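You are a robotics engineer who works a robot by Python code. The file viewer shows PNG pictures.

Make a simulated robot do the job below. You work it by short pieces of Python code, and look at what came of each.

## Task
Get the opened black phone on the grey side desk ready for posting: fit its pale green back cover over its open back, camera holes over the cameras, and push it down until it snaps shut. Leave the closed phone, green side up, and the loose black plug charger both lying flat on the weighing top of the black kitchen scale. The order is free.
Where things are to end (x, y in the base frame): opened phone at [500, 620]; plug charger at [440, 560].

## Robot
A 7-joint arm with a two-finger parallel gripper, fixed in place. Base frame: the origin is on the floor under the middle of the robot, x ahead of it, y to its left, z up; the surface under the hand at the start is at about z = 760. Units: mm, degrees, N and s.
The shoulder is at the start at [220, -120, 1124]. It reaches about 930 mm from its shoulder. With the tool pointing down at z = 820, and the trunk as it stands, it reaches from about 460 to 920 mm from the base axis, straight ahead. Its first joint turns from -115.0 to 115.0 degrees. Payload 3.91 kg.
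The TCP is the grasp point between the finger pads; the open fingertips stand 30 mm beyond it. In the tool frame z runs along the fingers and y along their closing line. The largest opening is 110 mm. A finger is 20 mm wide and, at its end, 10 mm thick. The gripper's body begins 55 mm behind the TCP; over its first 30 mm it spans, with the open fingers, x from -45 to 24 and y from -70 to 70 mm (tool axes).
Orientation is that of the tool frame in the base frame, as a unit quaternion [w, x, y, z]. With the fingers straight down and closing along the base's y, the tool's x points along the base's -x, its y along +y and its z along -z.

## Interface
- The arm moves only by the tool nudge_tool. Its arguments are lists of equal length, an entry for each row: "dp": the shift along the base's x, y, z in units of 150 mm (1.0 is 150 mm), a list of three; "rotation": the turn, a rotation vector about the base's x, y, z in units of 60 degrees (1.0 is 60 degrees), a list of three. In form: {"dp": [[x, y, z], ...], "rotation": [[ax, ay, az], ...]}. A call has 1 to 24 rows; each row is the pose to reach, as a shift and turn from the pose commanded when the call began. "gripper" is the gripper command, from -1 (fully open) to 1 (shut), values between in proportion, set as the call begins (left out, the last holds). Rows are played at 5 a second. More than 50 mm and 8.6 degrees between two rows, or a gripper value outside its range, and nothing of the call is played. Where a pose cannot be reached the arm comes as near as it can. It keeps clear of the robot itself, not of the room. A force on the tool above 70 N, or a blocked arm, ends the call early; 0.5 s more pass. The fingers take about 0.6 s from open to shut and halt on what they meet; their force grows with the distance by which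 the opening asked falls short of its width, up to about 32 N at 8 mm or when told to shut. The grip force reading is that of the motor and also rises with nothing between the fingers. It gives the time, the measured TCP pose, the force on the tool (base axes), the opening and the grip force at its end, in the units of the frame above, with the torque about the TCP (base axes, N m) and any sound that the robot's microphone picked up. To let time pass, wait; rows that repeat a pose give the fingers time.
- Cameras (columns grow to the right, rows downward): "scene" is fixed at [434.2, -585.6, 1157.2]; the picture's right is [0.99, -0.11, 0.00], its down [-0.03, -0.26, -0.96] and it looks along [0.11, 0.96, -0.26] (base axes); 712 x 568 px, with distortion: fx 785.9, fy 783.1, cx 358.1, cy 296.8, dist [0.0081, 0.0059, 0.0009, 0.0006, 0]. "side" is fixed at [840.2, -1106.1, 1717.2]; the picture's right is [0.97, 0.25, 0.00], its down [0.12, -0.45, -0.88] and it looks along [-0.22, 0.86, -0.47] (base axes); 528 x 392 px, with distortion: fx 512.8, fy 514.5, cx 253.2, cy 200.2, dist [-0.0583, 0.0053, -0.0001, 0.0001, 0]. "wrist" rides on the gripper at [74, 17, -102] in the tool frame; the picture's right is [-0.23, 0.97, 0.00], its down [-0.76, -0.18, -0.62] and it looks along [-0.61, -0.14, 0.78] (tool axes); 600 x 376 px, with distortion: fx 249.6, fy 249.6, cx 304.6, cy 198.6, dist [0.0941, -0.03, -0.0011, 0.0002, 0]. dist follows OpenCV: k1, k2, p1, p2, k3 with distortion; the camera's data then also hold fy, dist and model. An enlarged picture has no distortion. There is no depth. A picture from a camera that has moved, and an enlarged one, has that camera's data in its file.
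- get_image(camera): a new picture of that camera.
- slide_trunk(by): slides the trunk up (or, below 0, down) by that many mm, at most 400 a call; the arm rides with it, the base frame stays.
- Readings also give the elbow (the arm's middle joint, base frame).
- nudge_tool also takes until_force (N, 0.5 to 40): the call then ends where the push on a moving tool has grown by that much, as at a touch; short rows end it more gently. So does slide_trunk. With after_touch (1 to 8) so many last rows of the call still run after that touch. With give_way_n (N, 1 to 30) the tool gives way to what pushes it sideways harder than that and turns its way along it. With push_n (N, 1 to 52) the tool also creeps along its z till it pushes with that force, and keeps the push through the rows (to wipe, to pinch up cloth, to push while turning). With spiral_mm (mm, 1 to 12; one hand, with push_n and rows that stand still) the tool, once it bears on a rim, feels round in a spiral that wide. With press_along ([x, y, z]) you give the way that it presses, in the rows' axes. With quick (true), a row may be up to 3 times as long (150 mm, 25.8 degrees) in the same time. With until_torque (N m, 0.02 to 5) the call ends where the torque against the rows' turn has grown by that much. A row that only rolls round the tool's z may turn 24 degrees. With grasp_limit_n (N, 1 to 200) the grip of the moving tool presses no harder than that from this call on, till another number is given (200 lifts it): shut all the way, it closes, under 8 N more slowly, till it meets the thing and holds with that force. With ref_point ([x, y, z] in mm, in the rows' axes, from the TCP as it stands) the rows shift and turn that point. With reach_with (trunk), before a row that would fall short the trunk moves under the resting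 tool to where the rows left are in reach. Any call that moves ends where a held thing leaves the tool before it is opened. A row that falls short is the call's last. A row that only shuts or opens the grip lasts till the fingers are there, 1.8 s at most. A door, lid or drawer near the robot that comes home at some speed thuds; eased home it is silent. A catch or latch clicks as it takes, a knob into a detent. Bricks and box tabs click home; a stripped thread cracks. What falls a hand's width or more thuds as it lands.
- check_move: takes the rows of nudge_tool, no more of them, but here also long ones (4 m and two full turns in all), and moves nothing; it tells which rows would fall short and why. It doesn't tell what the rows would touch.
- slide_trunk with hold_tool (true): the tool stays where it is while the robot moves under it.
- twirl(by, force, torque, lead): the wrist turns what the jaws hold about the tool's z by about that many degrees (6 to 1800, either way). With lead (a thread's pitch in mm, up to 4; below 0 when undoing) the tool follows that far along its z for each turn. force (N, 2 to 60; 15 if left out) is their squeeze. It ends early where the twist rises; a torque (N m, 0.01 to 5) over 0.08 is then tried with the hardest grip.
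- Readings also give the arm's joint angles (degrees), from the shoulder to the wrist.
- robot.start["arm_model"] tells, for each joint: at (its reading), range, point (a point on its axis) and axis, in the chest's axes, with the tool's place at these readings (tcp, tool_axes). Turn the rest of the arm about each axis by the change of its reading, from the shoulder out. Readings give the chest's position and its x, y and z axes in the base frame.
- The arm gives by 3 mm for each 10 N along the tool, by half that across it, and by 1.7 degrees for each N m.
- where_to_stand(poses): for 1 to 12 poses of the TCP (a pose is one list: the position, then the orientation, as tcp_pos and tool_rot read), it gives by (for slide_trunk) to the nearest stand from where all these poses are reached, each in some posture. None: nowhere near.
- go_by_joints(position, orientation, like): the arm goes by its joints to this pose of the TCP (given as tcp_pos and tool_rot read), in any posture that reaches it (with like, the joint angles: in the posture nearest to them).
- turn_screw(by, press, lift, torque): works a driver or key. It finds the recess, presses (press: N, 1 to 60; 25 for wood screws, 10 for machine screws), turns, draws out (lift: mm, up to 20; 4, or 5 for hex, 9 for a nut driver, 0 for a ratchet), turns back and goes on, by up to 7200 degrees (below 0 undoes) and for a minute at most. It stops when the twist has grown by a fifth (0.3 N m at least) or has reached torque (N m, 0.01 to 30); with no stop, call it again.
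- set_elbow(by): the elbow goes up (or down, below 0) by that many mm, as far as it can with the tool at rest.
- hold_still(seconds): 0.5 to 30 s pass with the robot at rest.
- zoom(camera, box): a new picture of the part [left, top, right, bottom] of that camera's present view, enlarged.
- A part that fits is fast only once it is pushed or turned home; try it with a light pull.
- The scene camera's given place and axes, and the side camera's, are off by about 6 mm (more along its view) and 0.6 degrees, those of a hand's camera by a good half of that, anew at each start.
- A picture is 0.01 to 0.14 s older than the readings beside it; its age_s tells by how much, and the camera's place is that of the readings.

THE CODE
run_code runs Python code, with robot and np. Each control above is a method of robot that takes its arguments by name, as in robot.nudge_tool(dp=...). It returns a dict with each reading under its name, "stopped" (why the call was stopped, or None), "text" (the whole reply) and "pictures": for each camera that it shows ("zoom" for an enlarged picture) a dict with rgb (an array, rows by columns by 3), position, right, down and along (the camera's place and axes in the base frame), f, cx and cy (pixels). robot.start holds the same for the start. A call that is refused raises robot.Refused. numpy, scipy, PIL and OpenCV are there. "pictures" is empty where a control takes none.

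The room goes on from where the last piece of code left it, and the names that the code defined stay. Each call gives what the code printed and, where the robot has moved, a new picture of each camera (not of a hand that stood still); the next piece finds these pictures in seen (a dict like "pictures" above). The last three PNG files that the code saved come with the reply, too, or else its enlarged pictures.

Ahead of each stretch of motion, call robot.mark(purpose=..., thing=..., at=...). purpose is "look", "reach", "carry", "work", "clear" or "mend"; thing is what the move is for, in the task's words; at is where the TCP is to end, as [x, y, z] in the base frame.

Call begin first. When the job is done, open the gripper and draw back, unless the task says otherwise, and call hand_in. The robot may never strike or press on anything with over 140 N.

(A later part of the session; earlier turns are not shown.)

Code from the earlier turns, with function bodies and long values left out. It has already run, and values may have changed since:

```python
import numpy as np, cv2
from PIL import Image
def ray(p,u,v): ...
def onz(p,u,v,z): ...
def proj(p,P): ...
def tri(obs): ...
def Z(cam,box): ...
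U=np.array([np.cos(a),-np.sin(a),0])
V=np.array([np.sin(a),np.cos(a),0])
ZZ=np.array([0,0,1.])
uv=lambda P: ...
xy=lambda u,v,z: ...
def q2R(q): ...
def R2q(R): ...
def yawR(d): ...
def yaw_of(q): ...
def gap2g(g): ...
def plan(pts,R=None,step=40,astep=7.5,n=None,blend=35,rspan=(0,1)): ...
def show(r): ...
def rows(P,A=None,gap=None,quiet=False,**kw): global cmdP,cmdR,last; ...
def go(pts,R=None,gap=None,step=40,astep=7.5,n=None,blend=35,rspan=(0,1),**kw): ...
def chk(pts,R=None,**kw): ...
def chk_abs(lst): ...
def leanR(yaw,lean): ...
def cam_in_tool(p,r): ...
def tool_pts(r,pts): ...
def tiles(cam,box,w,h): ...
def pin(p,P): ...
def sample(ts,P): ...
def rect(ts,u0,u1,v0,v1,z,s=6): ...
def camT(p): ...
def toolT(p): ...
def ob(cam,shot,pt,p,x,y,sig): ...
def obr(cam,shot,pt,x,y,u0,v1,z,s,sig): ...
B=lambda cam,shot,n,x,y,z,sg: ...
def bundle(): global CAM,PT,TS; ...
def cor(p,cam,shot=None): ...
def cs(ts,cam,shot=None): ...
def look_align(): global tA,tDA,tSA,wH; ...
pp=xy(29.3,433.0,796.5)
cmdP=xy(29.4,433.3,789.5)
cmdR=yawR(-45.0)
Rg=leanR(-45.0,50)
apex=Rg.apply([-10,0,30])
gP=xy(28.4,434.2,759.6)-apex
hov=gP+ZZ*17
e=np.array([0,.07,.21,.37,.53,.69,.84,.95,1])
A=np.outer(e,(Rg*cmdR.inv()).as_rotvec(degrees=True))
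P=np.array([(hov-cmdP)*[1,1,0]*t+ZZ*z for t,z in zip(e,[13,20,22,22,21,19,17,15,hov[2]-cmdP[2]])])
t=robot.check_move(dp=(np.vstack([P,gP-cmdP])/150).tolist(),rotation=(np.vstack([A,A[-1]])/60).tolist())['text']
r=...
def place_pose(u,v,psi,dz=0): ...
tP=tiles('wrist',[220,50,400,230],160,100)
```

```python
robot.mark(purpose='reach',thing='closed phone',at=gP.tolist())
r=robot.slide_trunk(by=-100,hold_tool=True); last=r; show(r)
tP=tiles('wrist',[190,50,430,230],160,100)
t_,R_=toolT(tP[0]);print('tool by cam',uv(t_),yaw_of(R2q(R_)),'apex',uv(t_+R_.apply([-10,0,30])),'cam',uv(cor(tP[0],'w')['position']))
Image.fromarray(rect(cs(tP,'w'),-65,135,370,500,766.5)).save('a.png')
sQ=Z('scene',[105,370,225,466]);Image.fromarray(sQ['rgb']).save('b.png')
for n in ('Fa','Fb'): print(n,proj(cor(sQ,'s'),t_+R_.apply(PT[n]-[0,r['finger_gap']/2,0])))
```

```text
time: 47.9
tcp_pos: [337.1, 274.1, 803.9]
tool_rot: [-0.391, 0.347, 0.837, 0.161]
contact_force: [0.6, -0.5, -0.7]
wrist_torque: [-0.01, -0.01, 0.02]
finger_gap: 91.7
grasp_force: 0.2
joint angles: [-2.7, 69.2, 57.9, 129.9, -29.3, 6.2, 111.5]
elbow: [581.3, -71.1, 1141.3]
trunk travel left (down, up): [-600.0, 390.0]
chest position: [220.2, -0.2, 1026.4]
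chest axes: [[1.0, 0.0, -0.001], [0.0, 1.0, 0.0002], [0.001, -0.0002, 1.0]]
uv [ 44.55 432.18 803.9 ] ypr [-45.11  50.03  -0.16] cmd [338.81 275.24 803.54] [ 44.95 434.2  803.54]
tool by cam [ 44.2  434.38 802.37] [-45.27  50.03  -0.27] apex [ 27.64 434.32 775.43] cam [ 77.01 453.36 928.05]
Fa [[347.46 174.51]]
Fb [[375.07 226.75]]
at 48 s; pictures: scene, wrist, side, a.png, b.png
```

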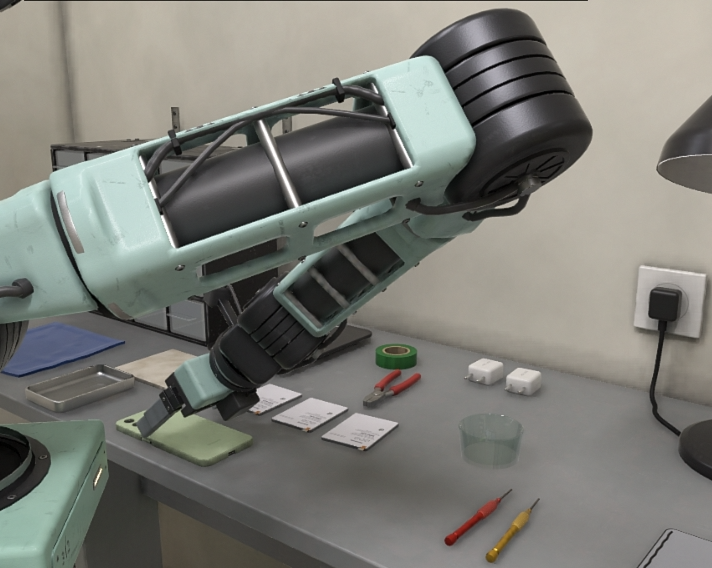

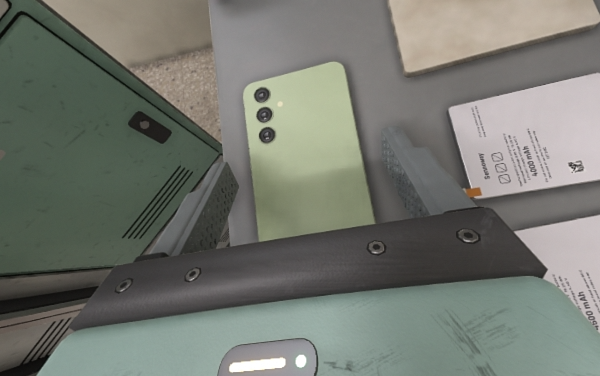

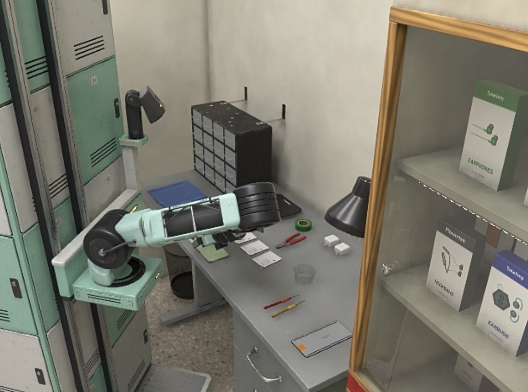

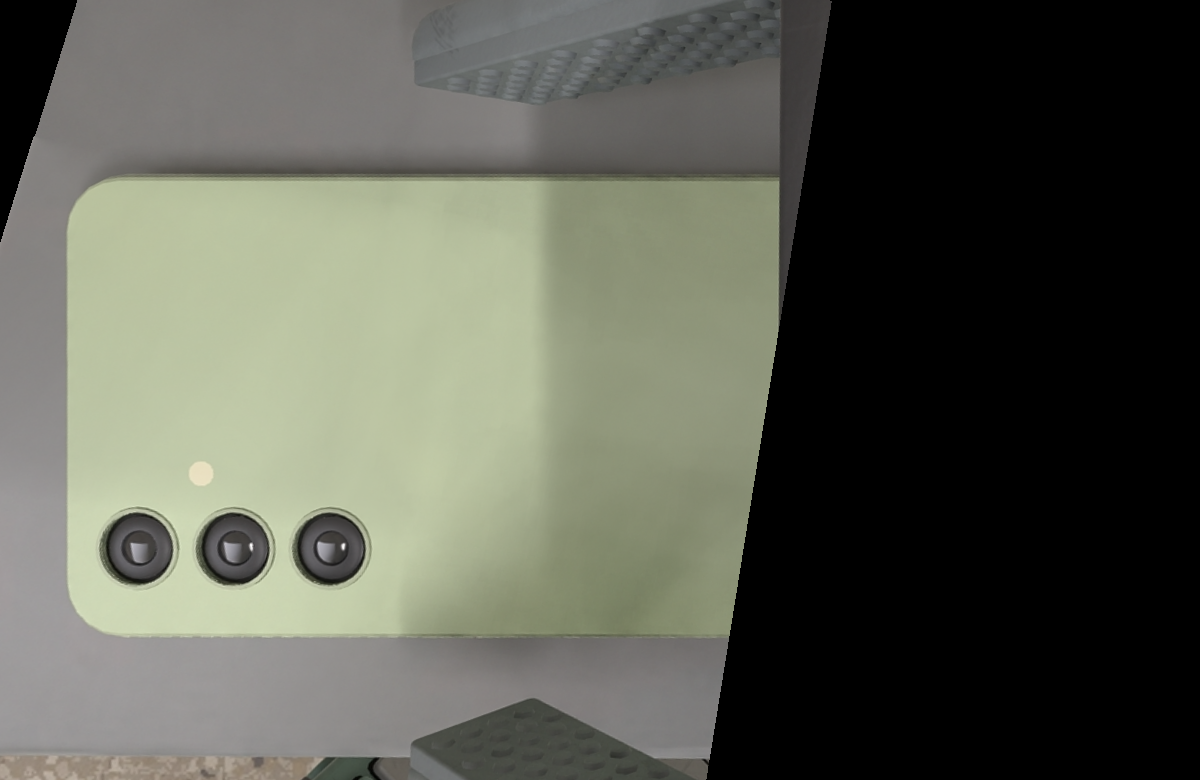

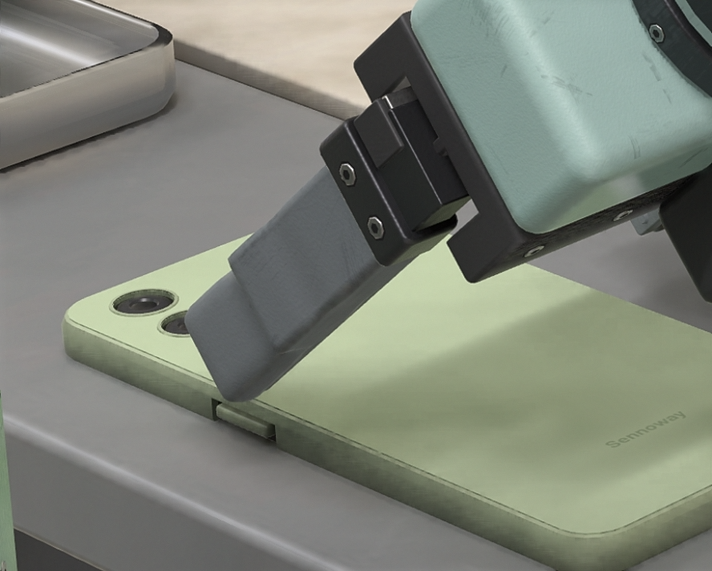

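```python
d=xy(1.0,-1.5,-15.9)
r=rows([d*t for t in (.3,.6,.85,1,)],until_force=4)
tP=tiles('wrist',[190,50,430,230],160,100)
t_,R_=toolT(tP[0]);print('tool by cam',uv(t_),yaw_of(R2q(R_)),'apex',uv(t_+R_.apply([-10,0,30])),'cam',uv(cor(tP[0],'w')['position']))
Image.fromarray(rect(cs(tP,'w'),-65,135,370,500,766.5)).save('a.png')
sQ=Z('scene',[105,370,225,466]);Image.fromarray(sQ['rgb']).save('b.png')
for n in ('Fa','Fb'): print(n,proj(cor(sQ,'s'),t_+R_.apply(PT[n]-[0,r['finger_gap']/2,0])))
```

```text
time: 49.1
tcp_pos: [338.4, 274.5, 786.9]
tool_rot: [-0.392, 0.347, 0.837, 0.162]
contact_force: [-0.2, 0.2, 0.7]
wrist_torque: [0.0, 0.01, -0.01]
finger_gap: 91.7
grasp_force: 0.0
joint angles: [-3.4, 70.9, 56.0, 129.2, -29.9, 5.1, 110.2]
elbow: [586.0, -66.3, 1128.7]
joints allow a turn about the tool's z of: [160.0, -330.0]
trunk travel left (down, up): [-600.0, 390.0]
chest position: [220.2, -0.2, 1026.4]
chest axes: [[1.0, 0.0, -0.001], [0.0, 1.0, 0.0001], [0.001, -0.0001, 1.0]]
uv [ 45.18 433.39 786.9 ] ypr [-45.07  50.17  -0.08] cmd [338.46 273.47 787.64] [ 45.95 432.7  787.64]
tool by cam [ 45.14 434.73 787.04] [-45.4   50.15  -0.31] apex [ 28.51 434.68 760.14] cam [ 78.23 453.71 912.65]
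Fa [[357.86 254.68]]
Fb [[385.26 306.97]]
at 49 s; pictures: scene, wrist, side, a.png, b.png
```

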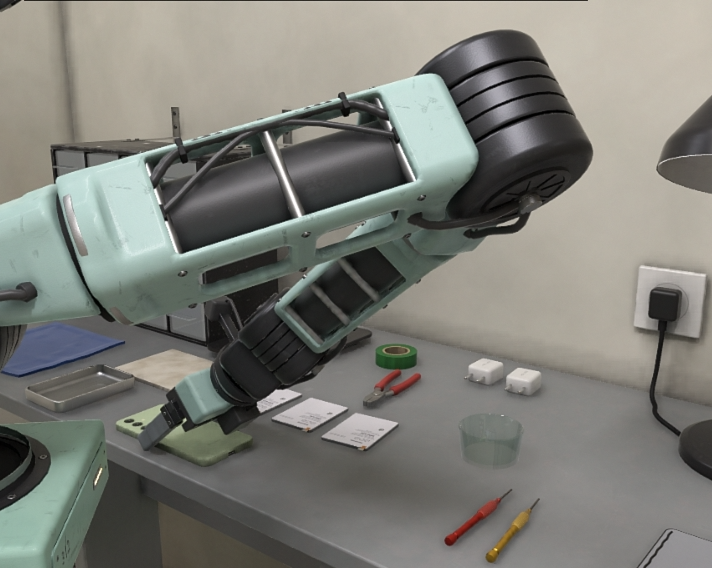

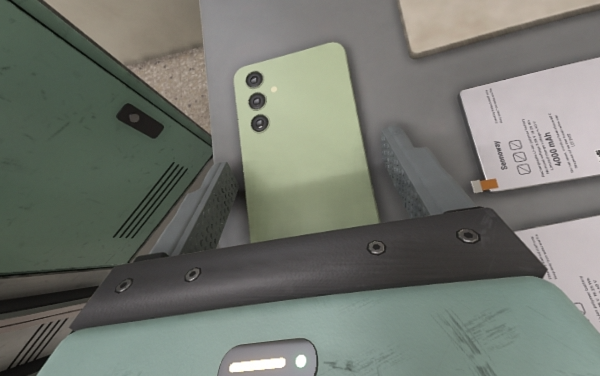

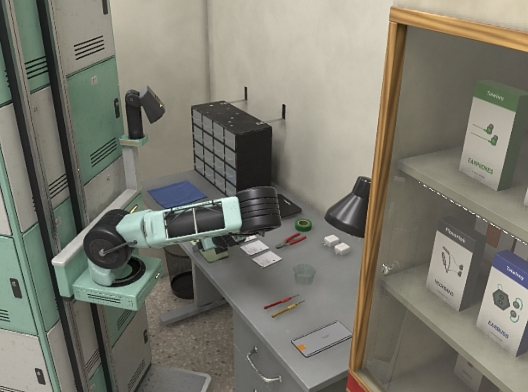

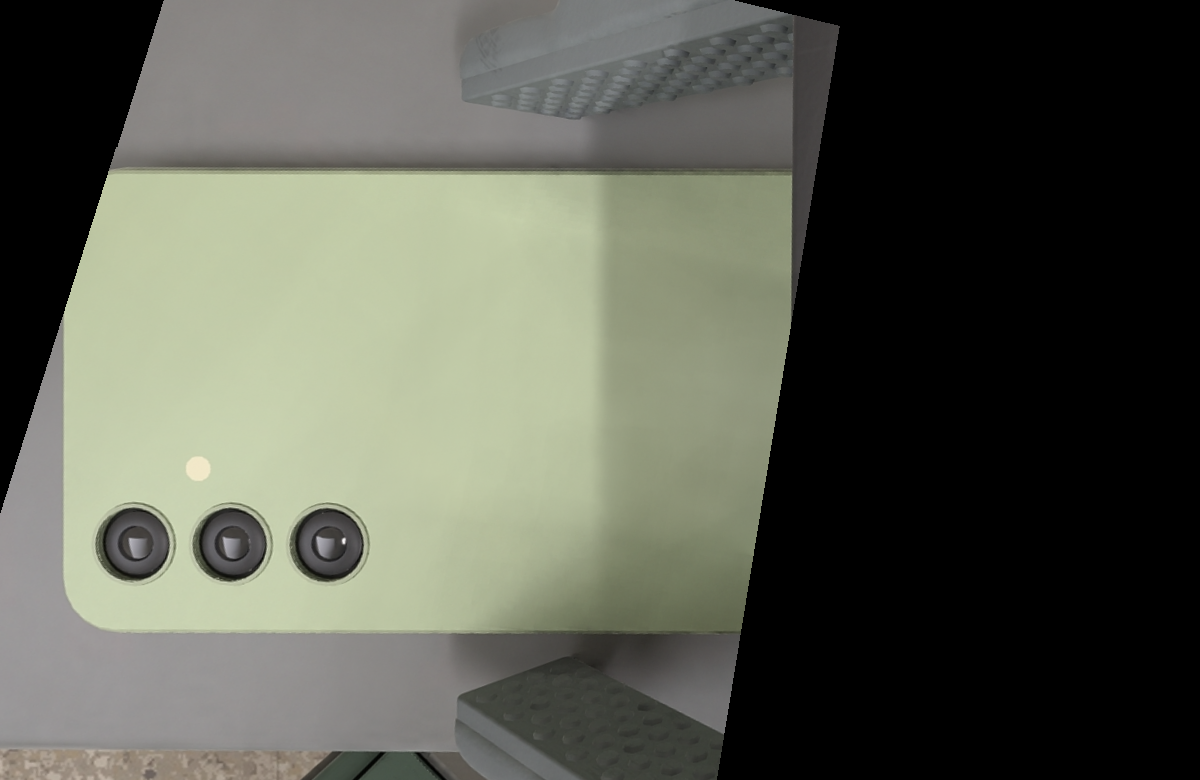

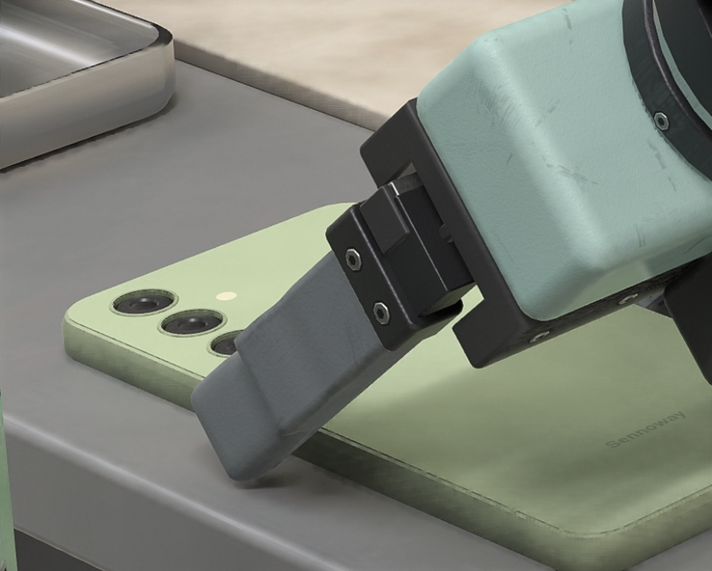

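```python
r=rows([[0,0,0]],gap=0,grasp_limit_n=30); rGP=r
if 73<r['finger_gap']<80:
    p,Rpl=place_pose(-83,788,11)
    robot.mark(purpose='carry',thing='closed phone',at=p.tolist())
    zg=cmdP[2]
    r=go([cmdP+ZZ*25],step=10)
    sQ=Z('scene',[100,350,280,480]);Image.fromarray(sQ['rgb']).save('b.png')
    tP=tiles('wrist',[190,30,430,230],160,100)
    Image.fromarray(rect(cs(tP,'w'),-65,135,370,500,791.5)).save('a.png')
```

```text
time: 50.2
tcp_pos: [338.3, 274.5, 786.7]
tool_rot: [-0.392, 0.347, 0.836, 0.162]
contact_force: [0.2, -0.3, 2.0]
mean force: [0.14, 0.25, 1.39]
wrist_torque: [0.0, -0.01, 0.01]
finger_gap: 77.0
grasp_force: 31.7
joint angles: [-3.3, 71.1, 56.0, 129.2, -30.0, 5.2, 110.1]
elbow: [586.7, -67.7, 1129.5]
joints allow a turn about the tool's z of: [160.0, -330.0]
trunk travel left (down, up): [-600.0, 390.0]
chest position: [220.2, -0.2, 1026.4]
chest axes: [[1.0, 0.0, -0.001], [0.0, 1.0, 0.0002], [0.001, -0.0002, 1.0]]
uv [ 45.11 433.32 786.7 ] ypr [-45.13  50.22  -0.11] cmd [338.46 273.47 787.64] [ 45.95 432.7  787.64]
time: 51.4
tcp_pos: [337.8, 272.7, 811.9]
tool_rot: [-0.393, 0.347, 0.836, 0.162]
contact_force: [0.8, -0.1, -2.0]
wrist_torque: [-0.01, -0.05, -0.02]
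finger_gap: 77.0
grasp_force: 32.0
joint angles: [-1.9, 68.3, 59.0, 130.6, -27.9, 6.7, 110.9]
elbow: [577.4, -78.2, 1150.0]
joints allow a turn about the tool's z of: [160.0, -330.0]
trunk travel left (down, up): [-600.0, 390.0]
chest position: [220.2, -0.2, 1026.4]
chest axes: [[1.0, 0.0, -0.001], [0.0, 1.0, 0.0001], [0.001, -0.0001, 1.0]]
uv [ 46.03 431.69 811.9 ] ypr [-45.16  50.31  -0.17] cmd [338.46 273.47 812.64] [ 45.95 432.7  812.64]
at 51 s; pictures: scene, wrist, side, b.png, a.png
```

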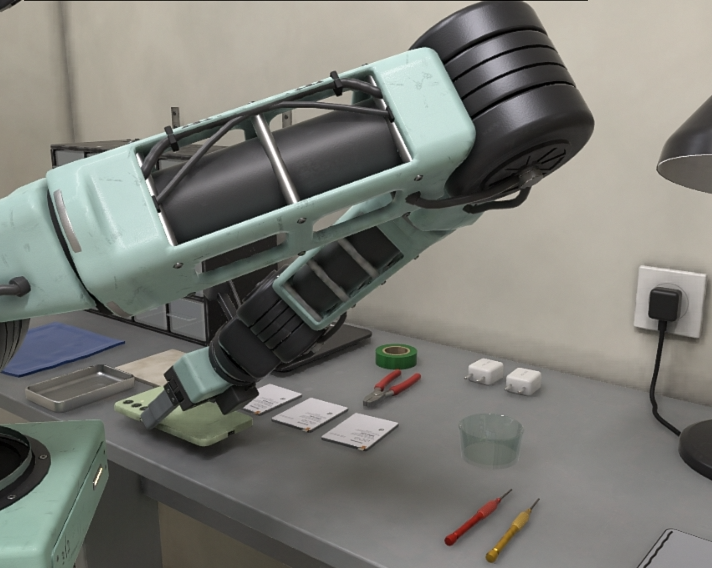

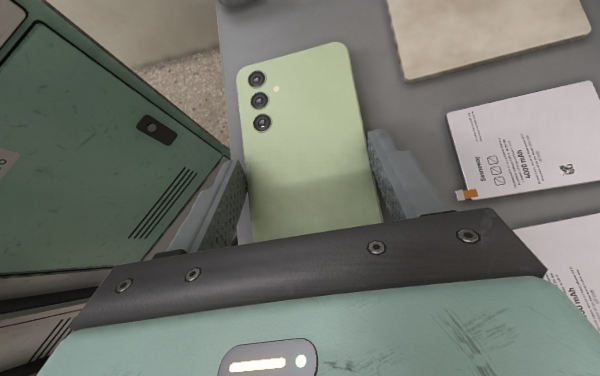

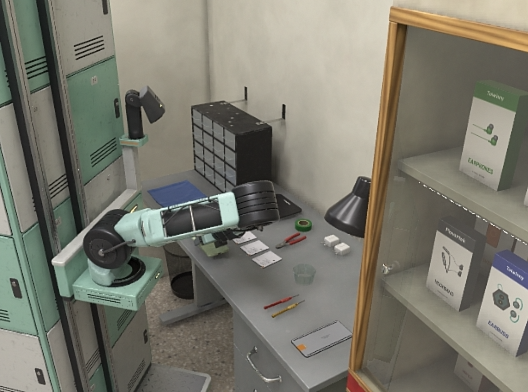

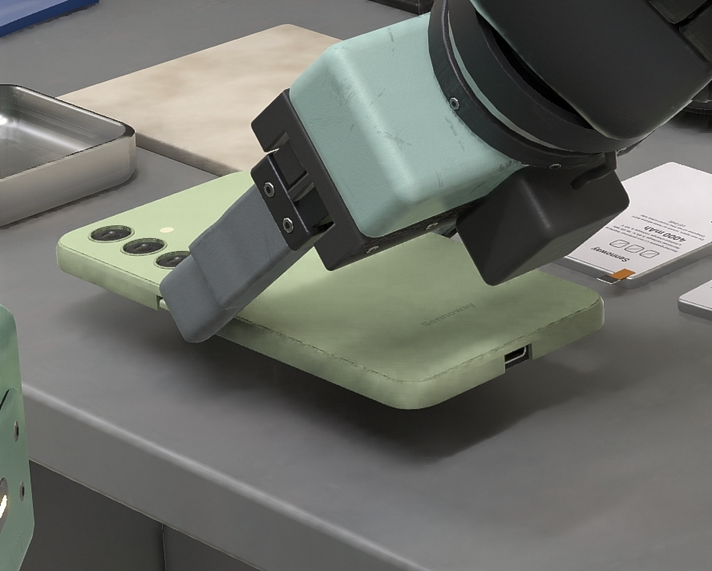

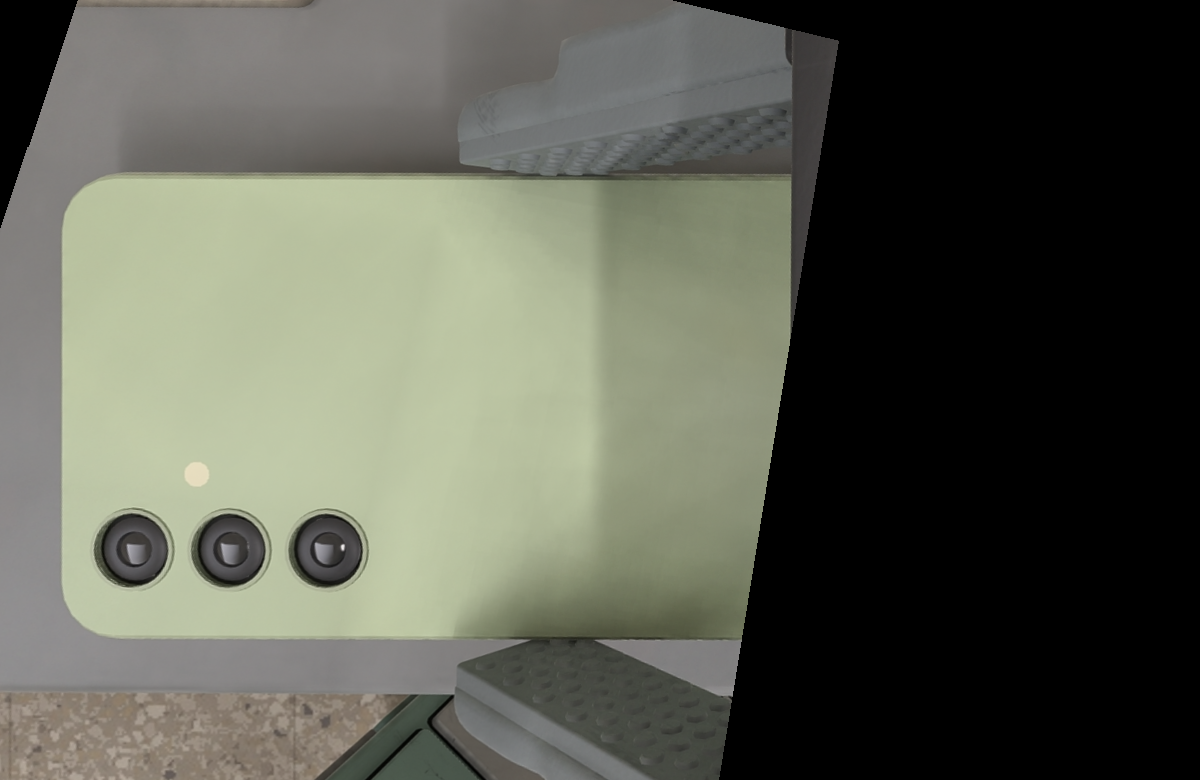

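```python
p,Rpl=place_pose(-82.5,789,11)
pts=[cmdP+ZZ*42+V*45,p+ZZ*52+U*6,p+ZZ*22]
P,A=plan(pts,Rpl,step=30,blend=35)
t=robot.check_move(dp=(np.vstack([P,p-ZZ*4-cmdP])/150).tolist(),rotation=(np.vstack([A,A[-1]])/60).tolist())['text'];print(len(P),t)
if 'every row' in t:
    robot.mark(purpose='carry',thing='closed phone',at=p.tolist())
    r=rows(P,A)
    tP=tiles('wrist',[0,0,600,260],240,150)
    t_,R_=toolT(tP[0]);print('tool by cam',uv(t_),yaw_of(R2q(R_)),'apex',uv(t_+R_.apply([-10,0,30])),'cam',uv(cor(tP[0],'w')['position']))
    Image.fromarray(rect(cs(tP,'w'),-230,30,630,900,777.5,4)).save('a.png')
    Image.fromarray(Z('scene',[200,260,390,400])['rgb']).save('b.png')
    Image.fromarray(Z('side',[220,170,320,245])['rgb']).save('c.png')
```

```text
19 every row is in reach
time: 55.7
tcp_pos: [507.6, 603.7, 824.8]
tool_rot: [-0.376, 0.425, 0.799, 0.198]
contact_force: [-0.4, 0.2, -1.5]
wrist_torque: [-0.01, -0.02, 0.0]
finger_gap: 77.0
grasp_force: 32.1
joint angles: [-41.5, 87.5, 63.3, 38.4, -18.0, 48.9, 107.9]
elbow: [484.6, 158.4, 1025.1]
joints allow a turn about the tool's z of: [70.0, -290.0]
trunk travel left (down, up): [-600.0, 390.0]
chest position: [221.3, -0.3, 1024.9]
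chest axes: [[1.0, 0.0001, -0.001], [-0.0001, 1.0, -0.0004], [0.001, 0.0004, 1.0]]
uv [-67.95 785.81 824.8 ] ypr [-56.15  50.3   -0.29] cmd [508.83 602.52 826.84] [-66.25 785.84 826.84]
tool by cam [-67.66 787.22 823.67] [-56.24  50.21  -0.27] apex [-84.02 790.32 796.79] cam [-31.45 799.54 949.25]
at 56 s; pictures: scene, wrist, side, a.png, b.png, c.png
```

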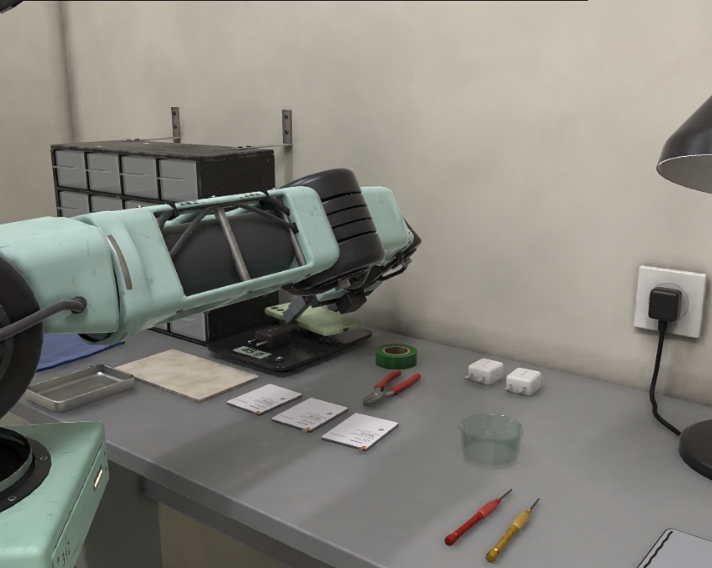

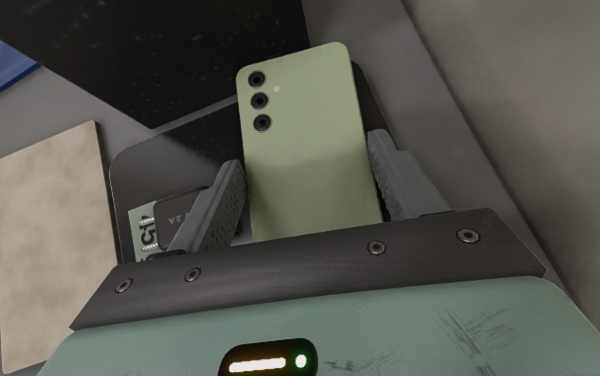

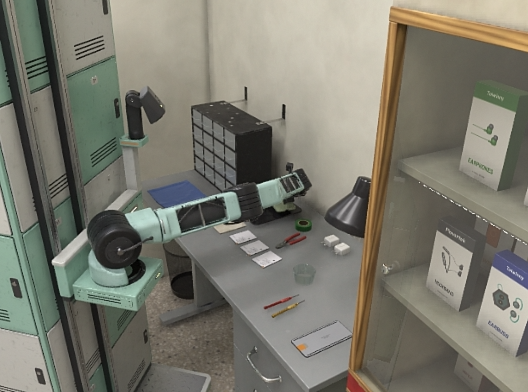

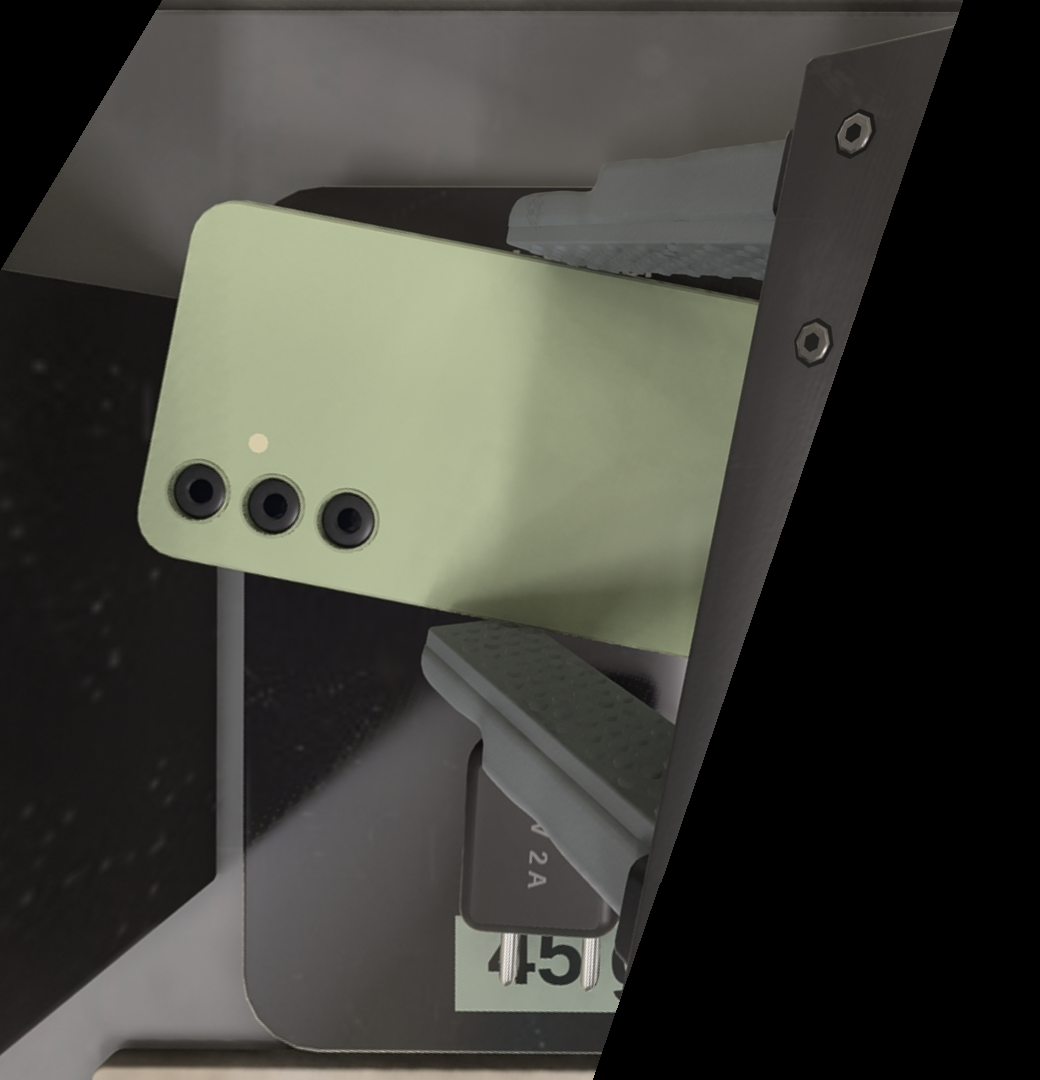

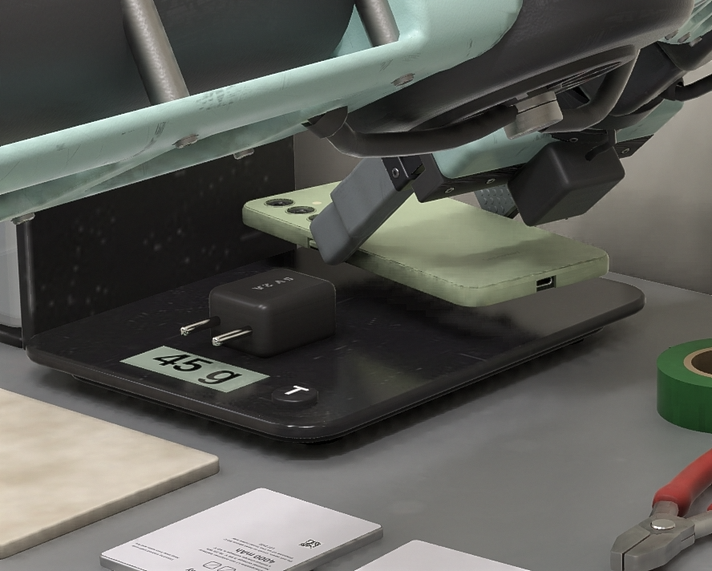

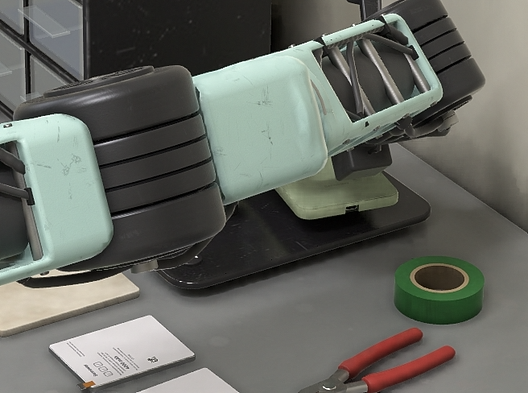

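```python
r=rows([[0,0,-z] for z in (4.5,9,12.5,15.5,18,20,22,24,26)],until_force=3.0)
Image.fromarray(Z('scene',[215,285,385,385])['rgb']).save('b.png')
```

```text
time: 58.0
tcp_pos: [509.8, 603.5, 804.1]
tool_rot: [-0.375, 0.426, 0.799, 0.2]
contact_force: [0.8, -0.3, 0.8]
wrist_torque: [-0.03, -0.03, 0.0]
finger_gap: 77.0
grasp_force: 31.4
joint angles: [-42.0, 89.3, 63.1, 37.0, -17.6, 48.5, 106.2]
elbow: [478.1, 161.0, 1011.7]
joints allow a turn about the tool's z of: [70.0, -290.0]
trunk travel left (down, up): [-600.0, 390.0]
chest position: [221.3, -0.4, 1024.9]
chest axes: [[1.0, 0.0, -0.001], [0.0, 1.0, -0.0004], [0.001, 0.0004, 1.0]]
stopped in row 9: the force on the tool changed by as much as was asked; the commanded pose now lies on the row's line, as far along as the tool got
uv [-66.26 787.22 804.1 ] ypr [-56.13  50.29   0.01] cmd [509.8 603.5 804.1] [-66.26 787.22 804.1 ]
at 58 s; pictures: scene, wrist, side, b.png
```

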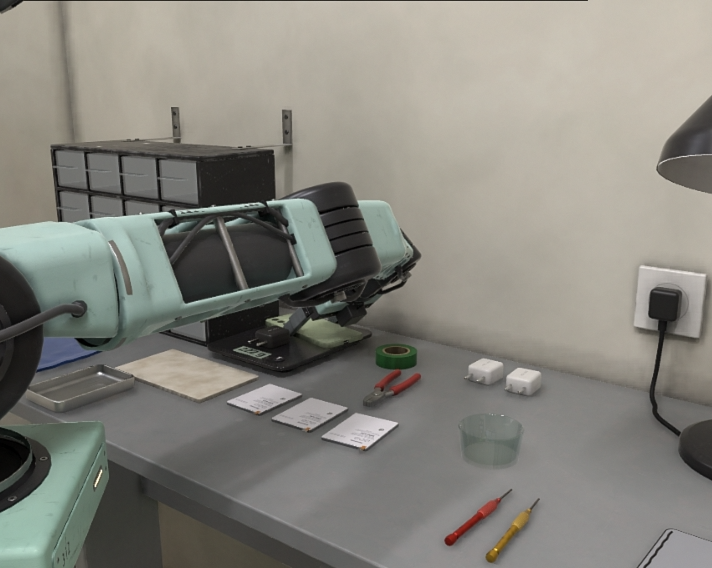

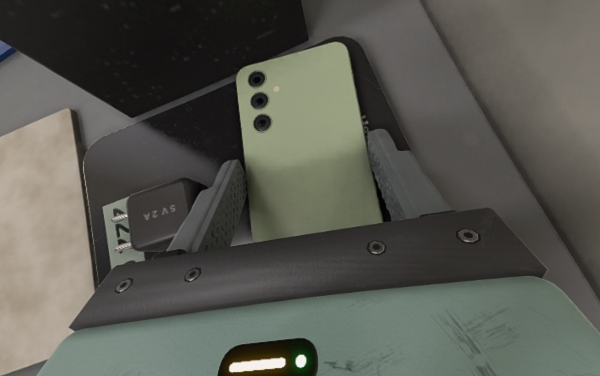

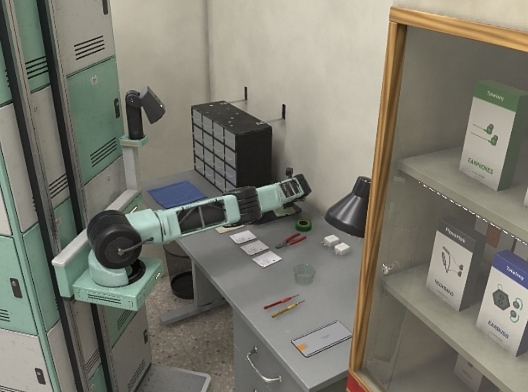

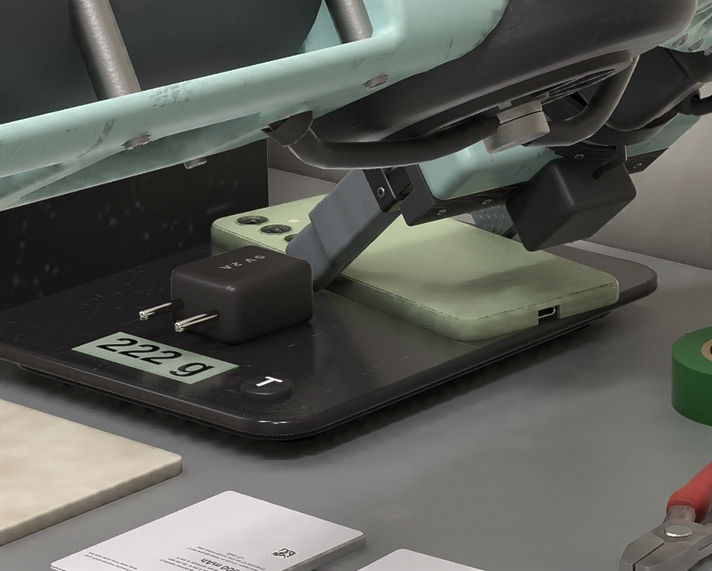

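```python
end=cmdP+xy(75,-75,135)
P,A=plan([cmdP+xy(14,-3,60),end],None,step=36,blend=30)
t=robot.check_move(dp=(P/150).tolist(),rotation=(A/60).tolist())['text'];print(len(P),t)
robot.mark(purpose='clear',thing='closed phone',at=end.tolist())
r=rows([[0,0,0]],gap=91,quiet=True); print(r['finger_gap'],r['stopped'])
r=rows(P,A)
tP=tiles('wrist',[100,0,600,230],240,150)
Image.fromarray(rect(cs(tP,'w'),-230,30,620,890,785,4)).save('a.png')
sE=Z('scene',[200,280,390,390]);Image.fromarray(sE['rgb']).save('b.png')
Image.fromarray(Z('side',[140,120,400,360])['rgb']).save('c.png')
```

```text
7 every row is in reach
90.6 None
time: 61.3
tcp_pos: [508.6, 495.9, 940.7]
tool_rot: [-0.375, 0.425, 0.799, 0.199]
contact_force: [-0.6, -0.4, 0.0]
wrist_torque: [-0.01, -0.01, -0.02]
finger_gap: 90.6
grasp_force: 0.0
joint angles: [-20.4, 68.3, 65.2, 75.7, -15.0, 39.5, 115.1]
elbow: [547.7, 40.2, 1151.3]
joints allow a turn about the tool's z of: [100.0, -310.0]
trunk travel left (down, up): [-600.0, 390.0]
chest position: [221.4, -0.7, 1025.1]
chest axes: [[1.0, 0.0, -0.001], [0.0, 1.0, -0.0001], [0.001, 0.0001, 1.0]]
uv [  8.98 710.29 940.7 ] ypr [-56.05  50.26  -0.07] cmd [509.8  497.43 939.1 ] [  8.74 712.22 939.1 ]
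at 61 s; pictures: scene, wrist, side, a.png, b.png, c.png
```

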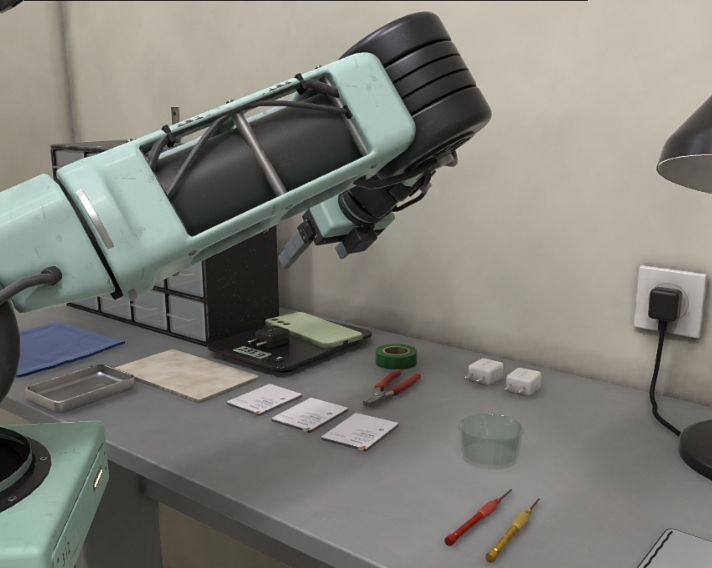

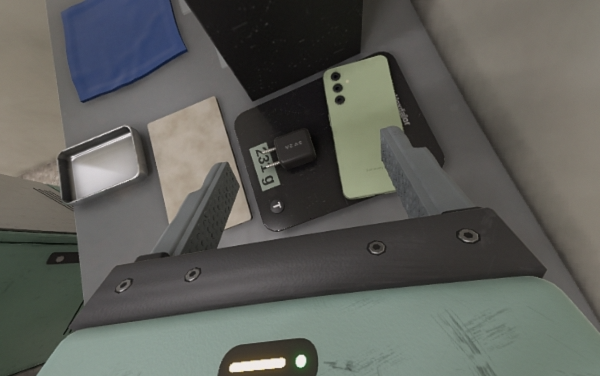

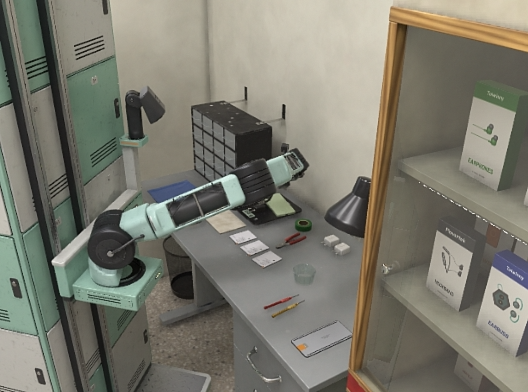

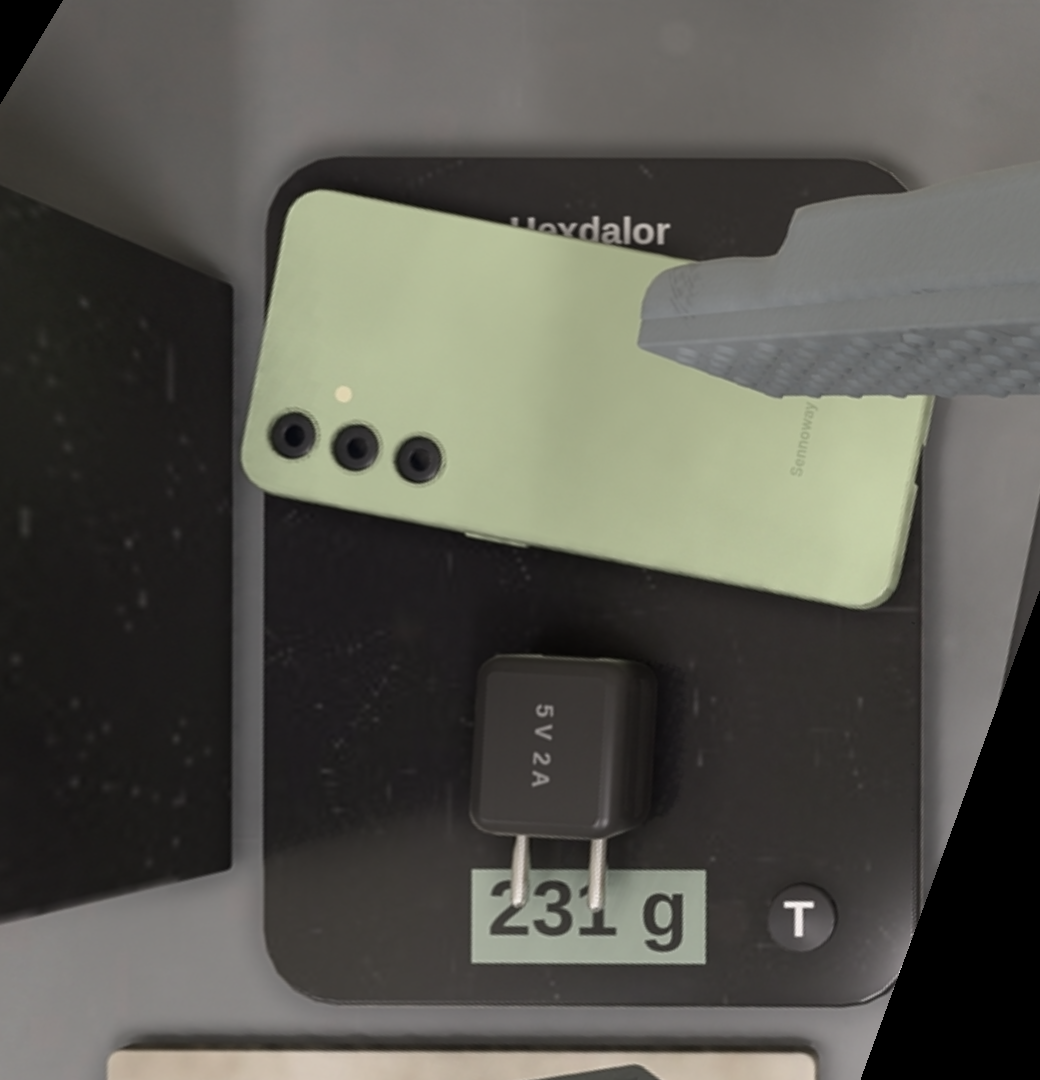

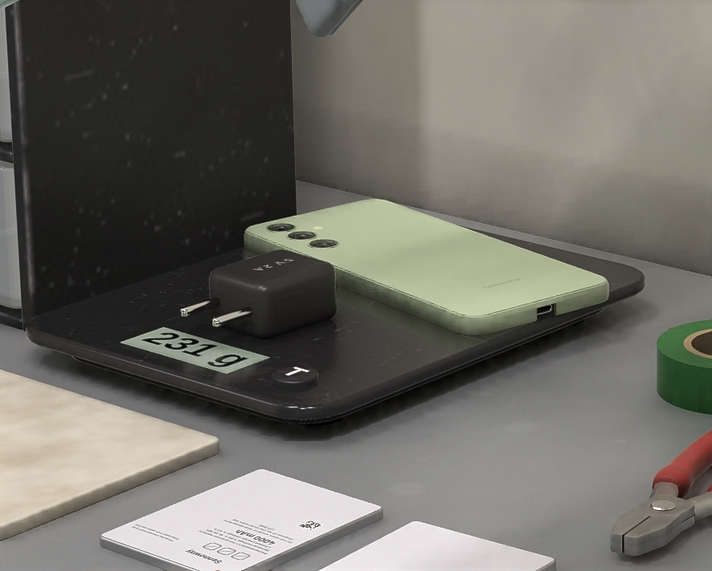

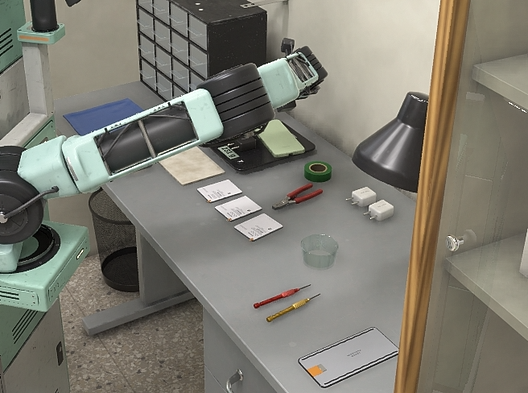

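Request:
hand_in()

```text
Handed in.
```

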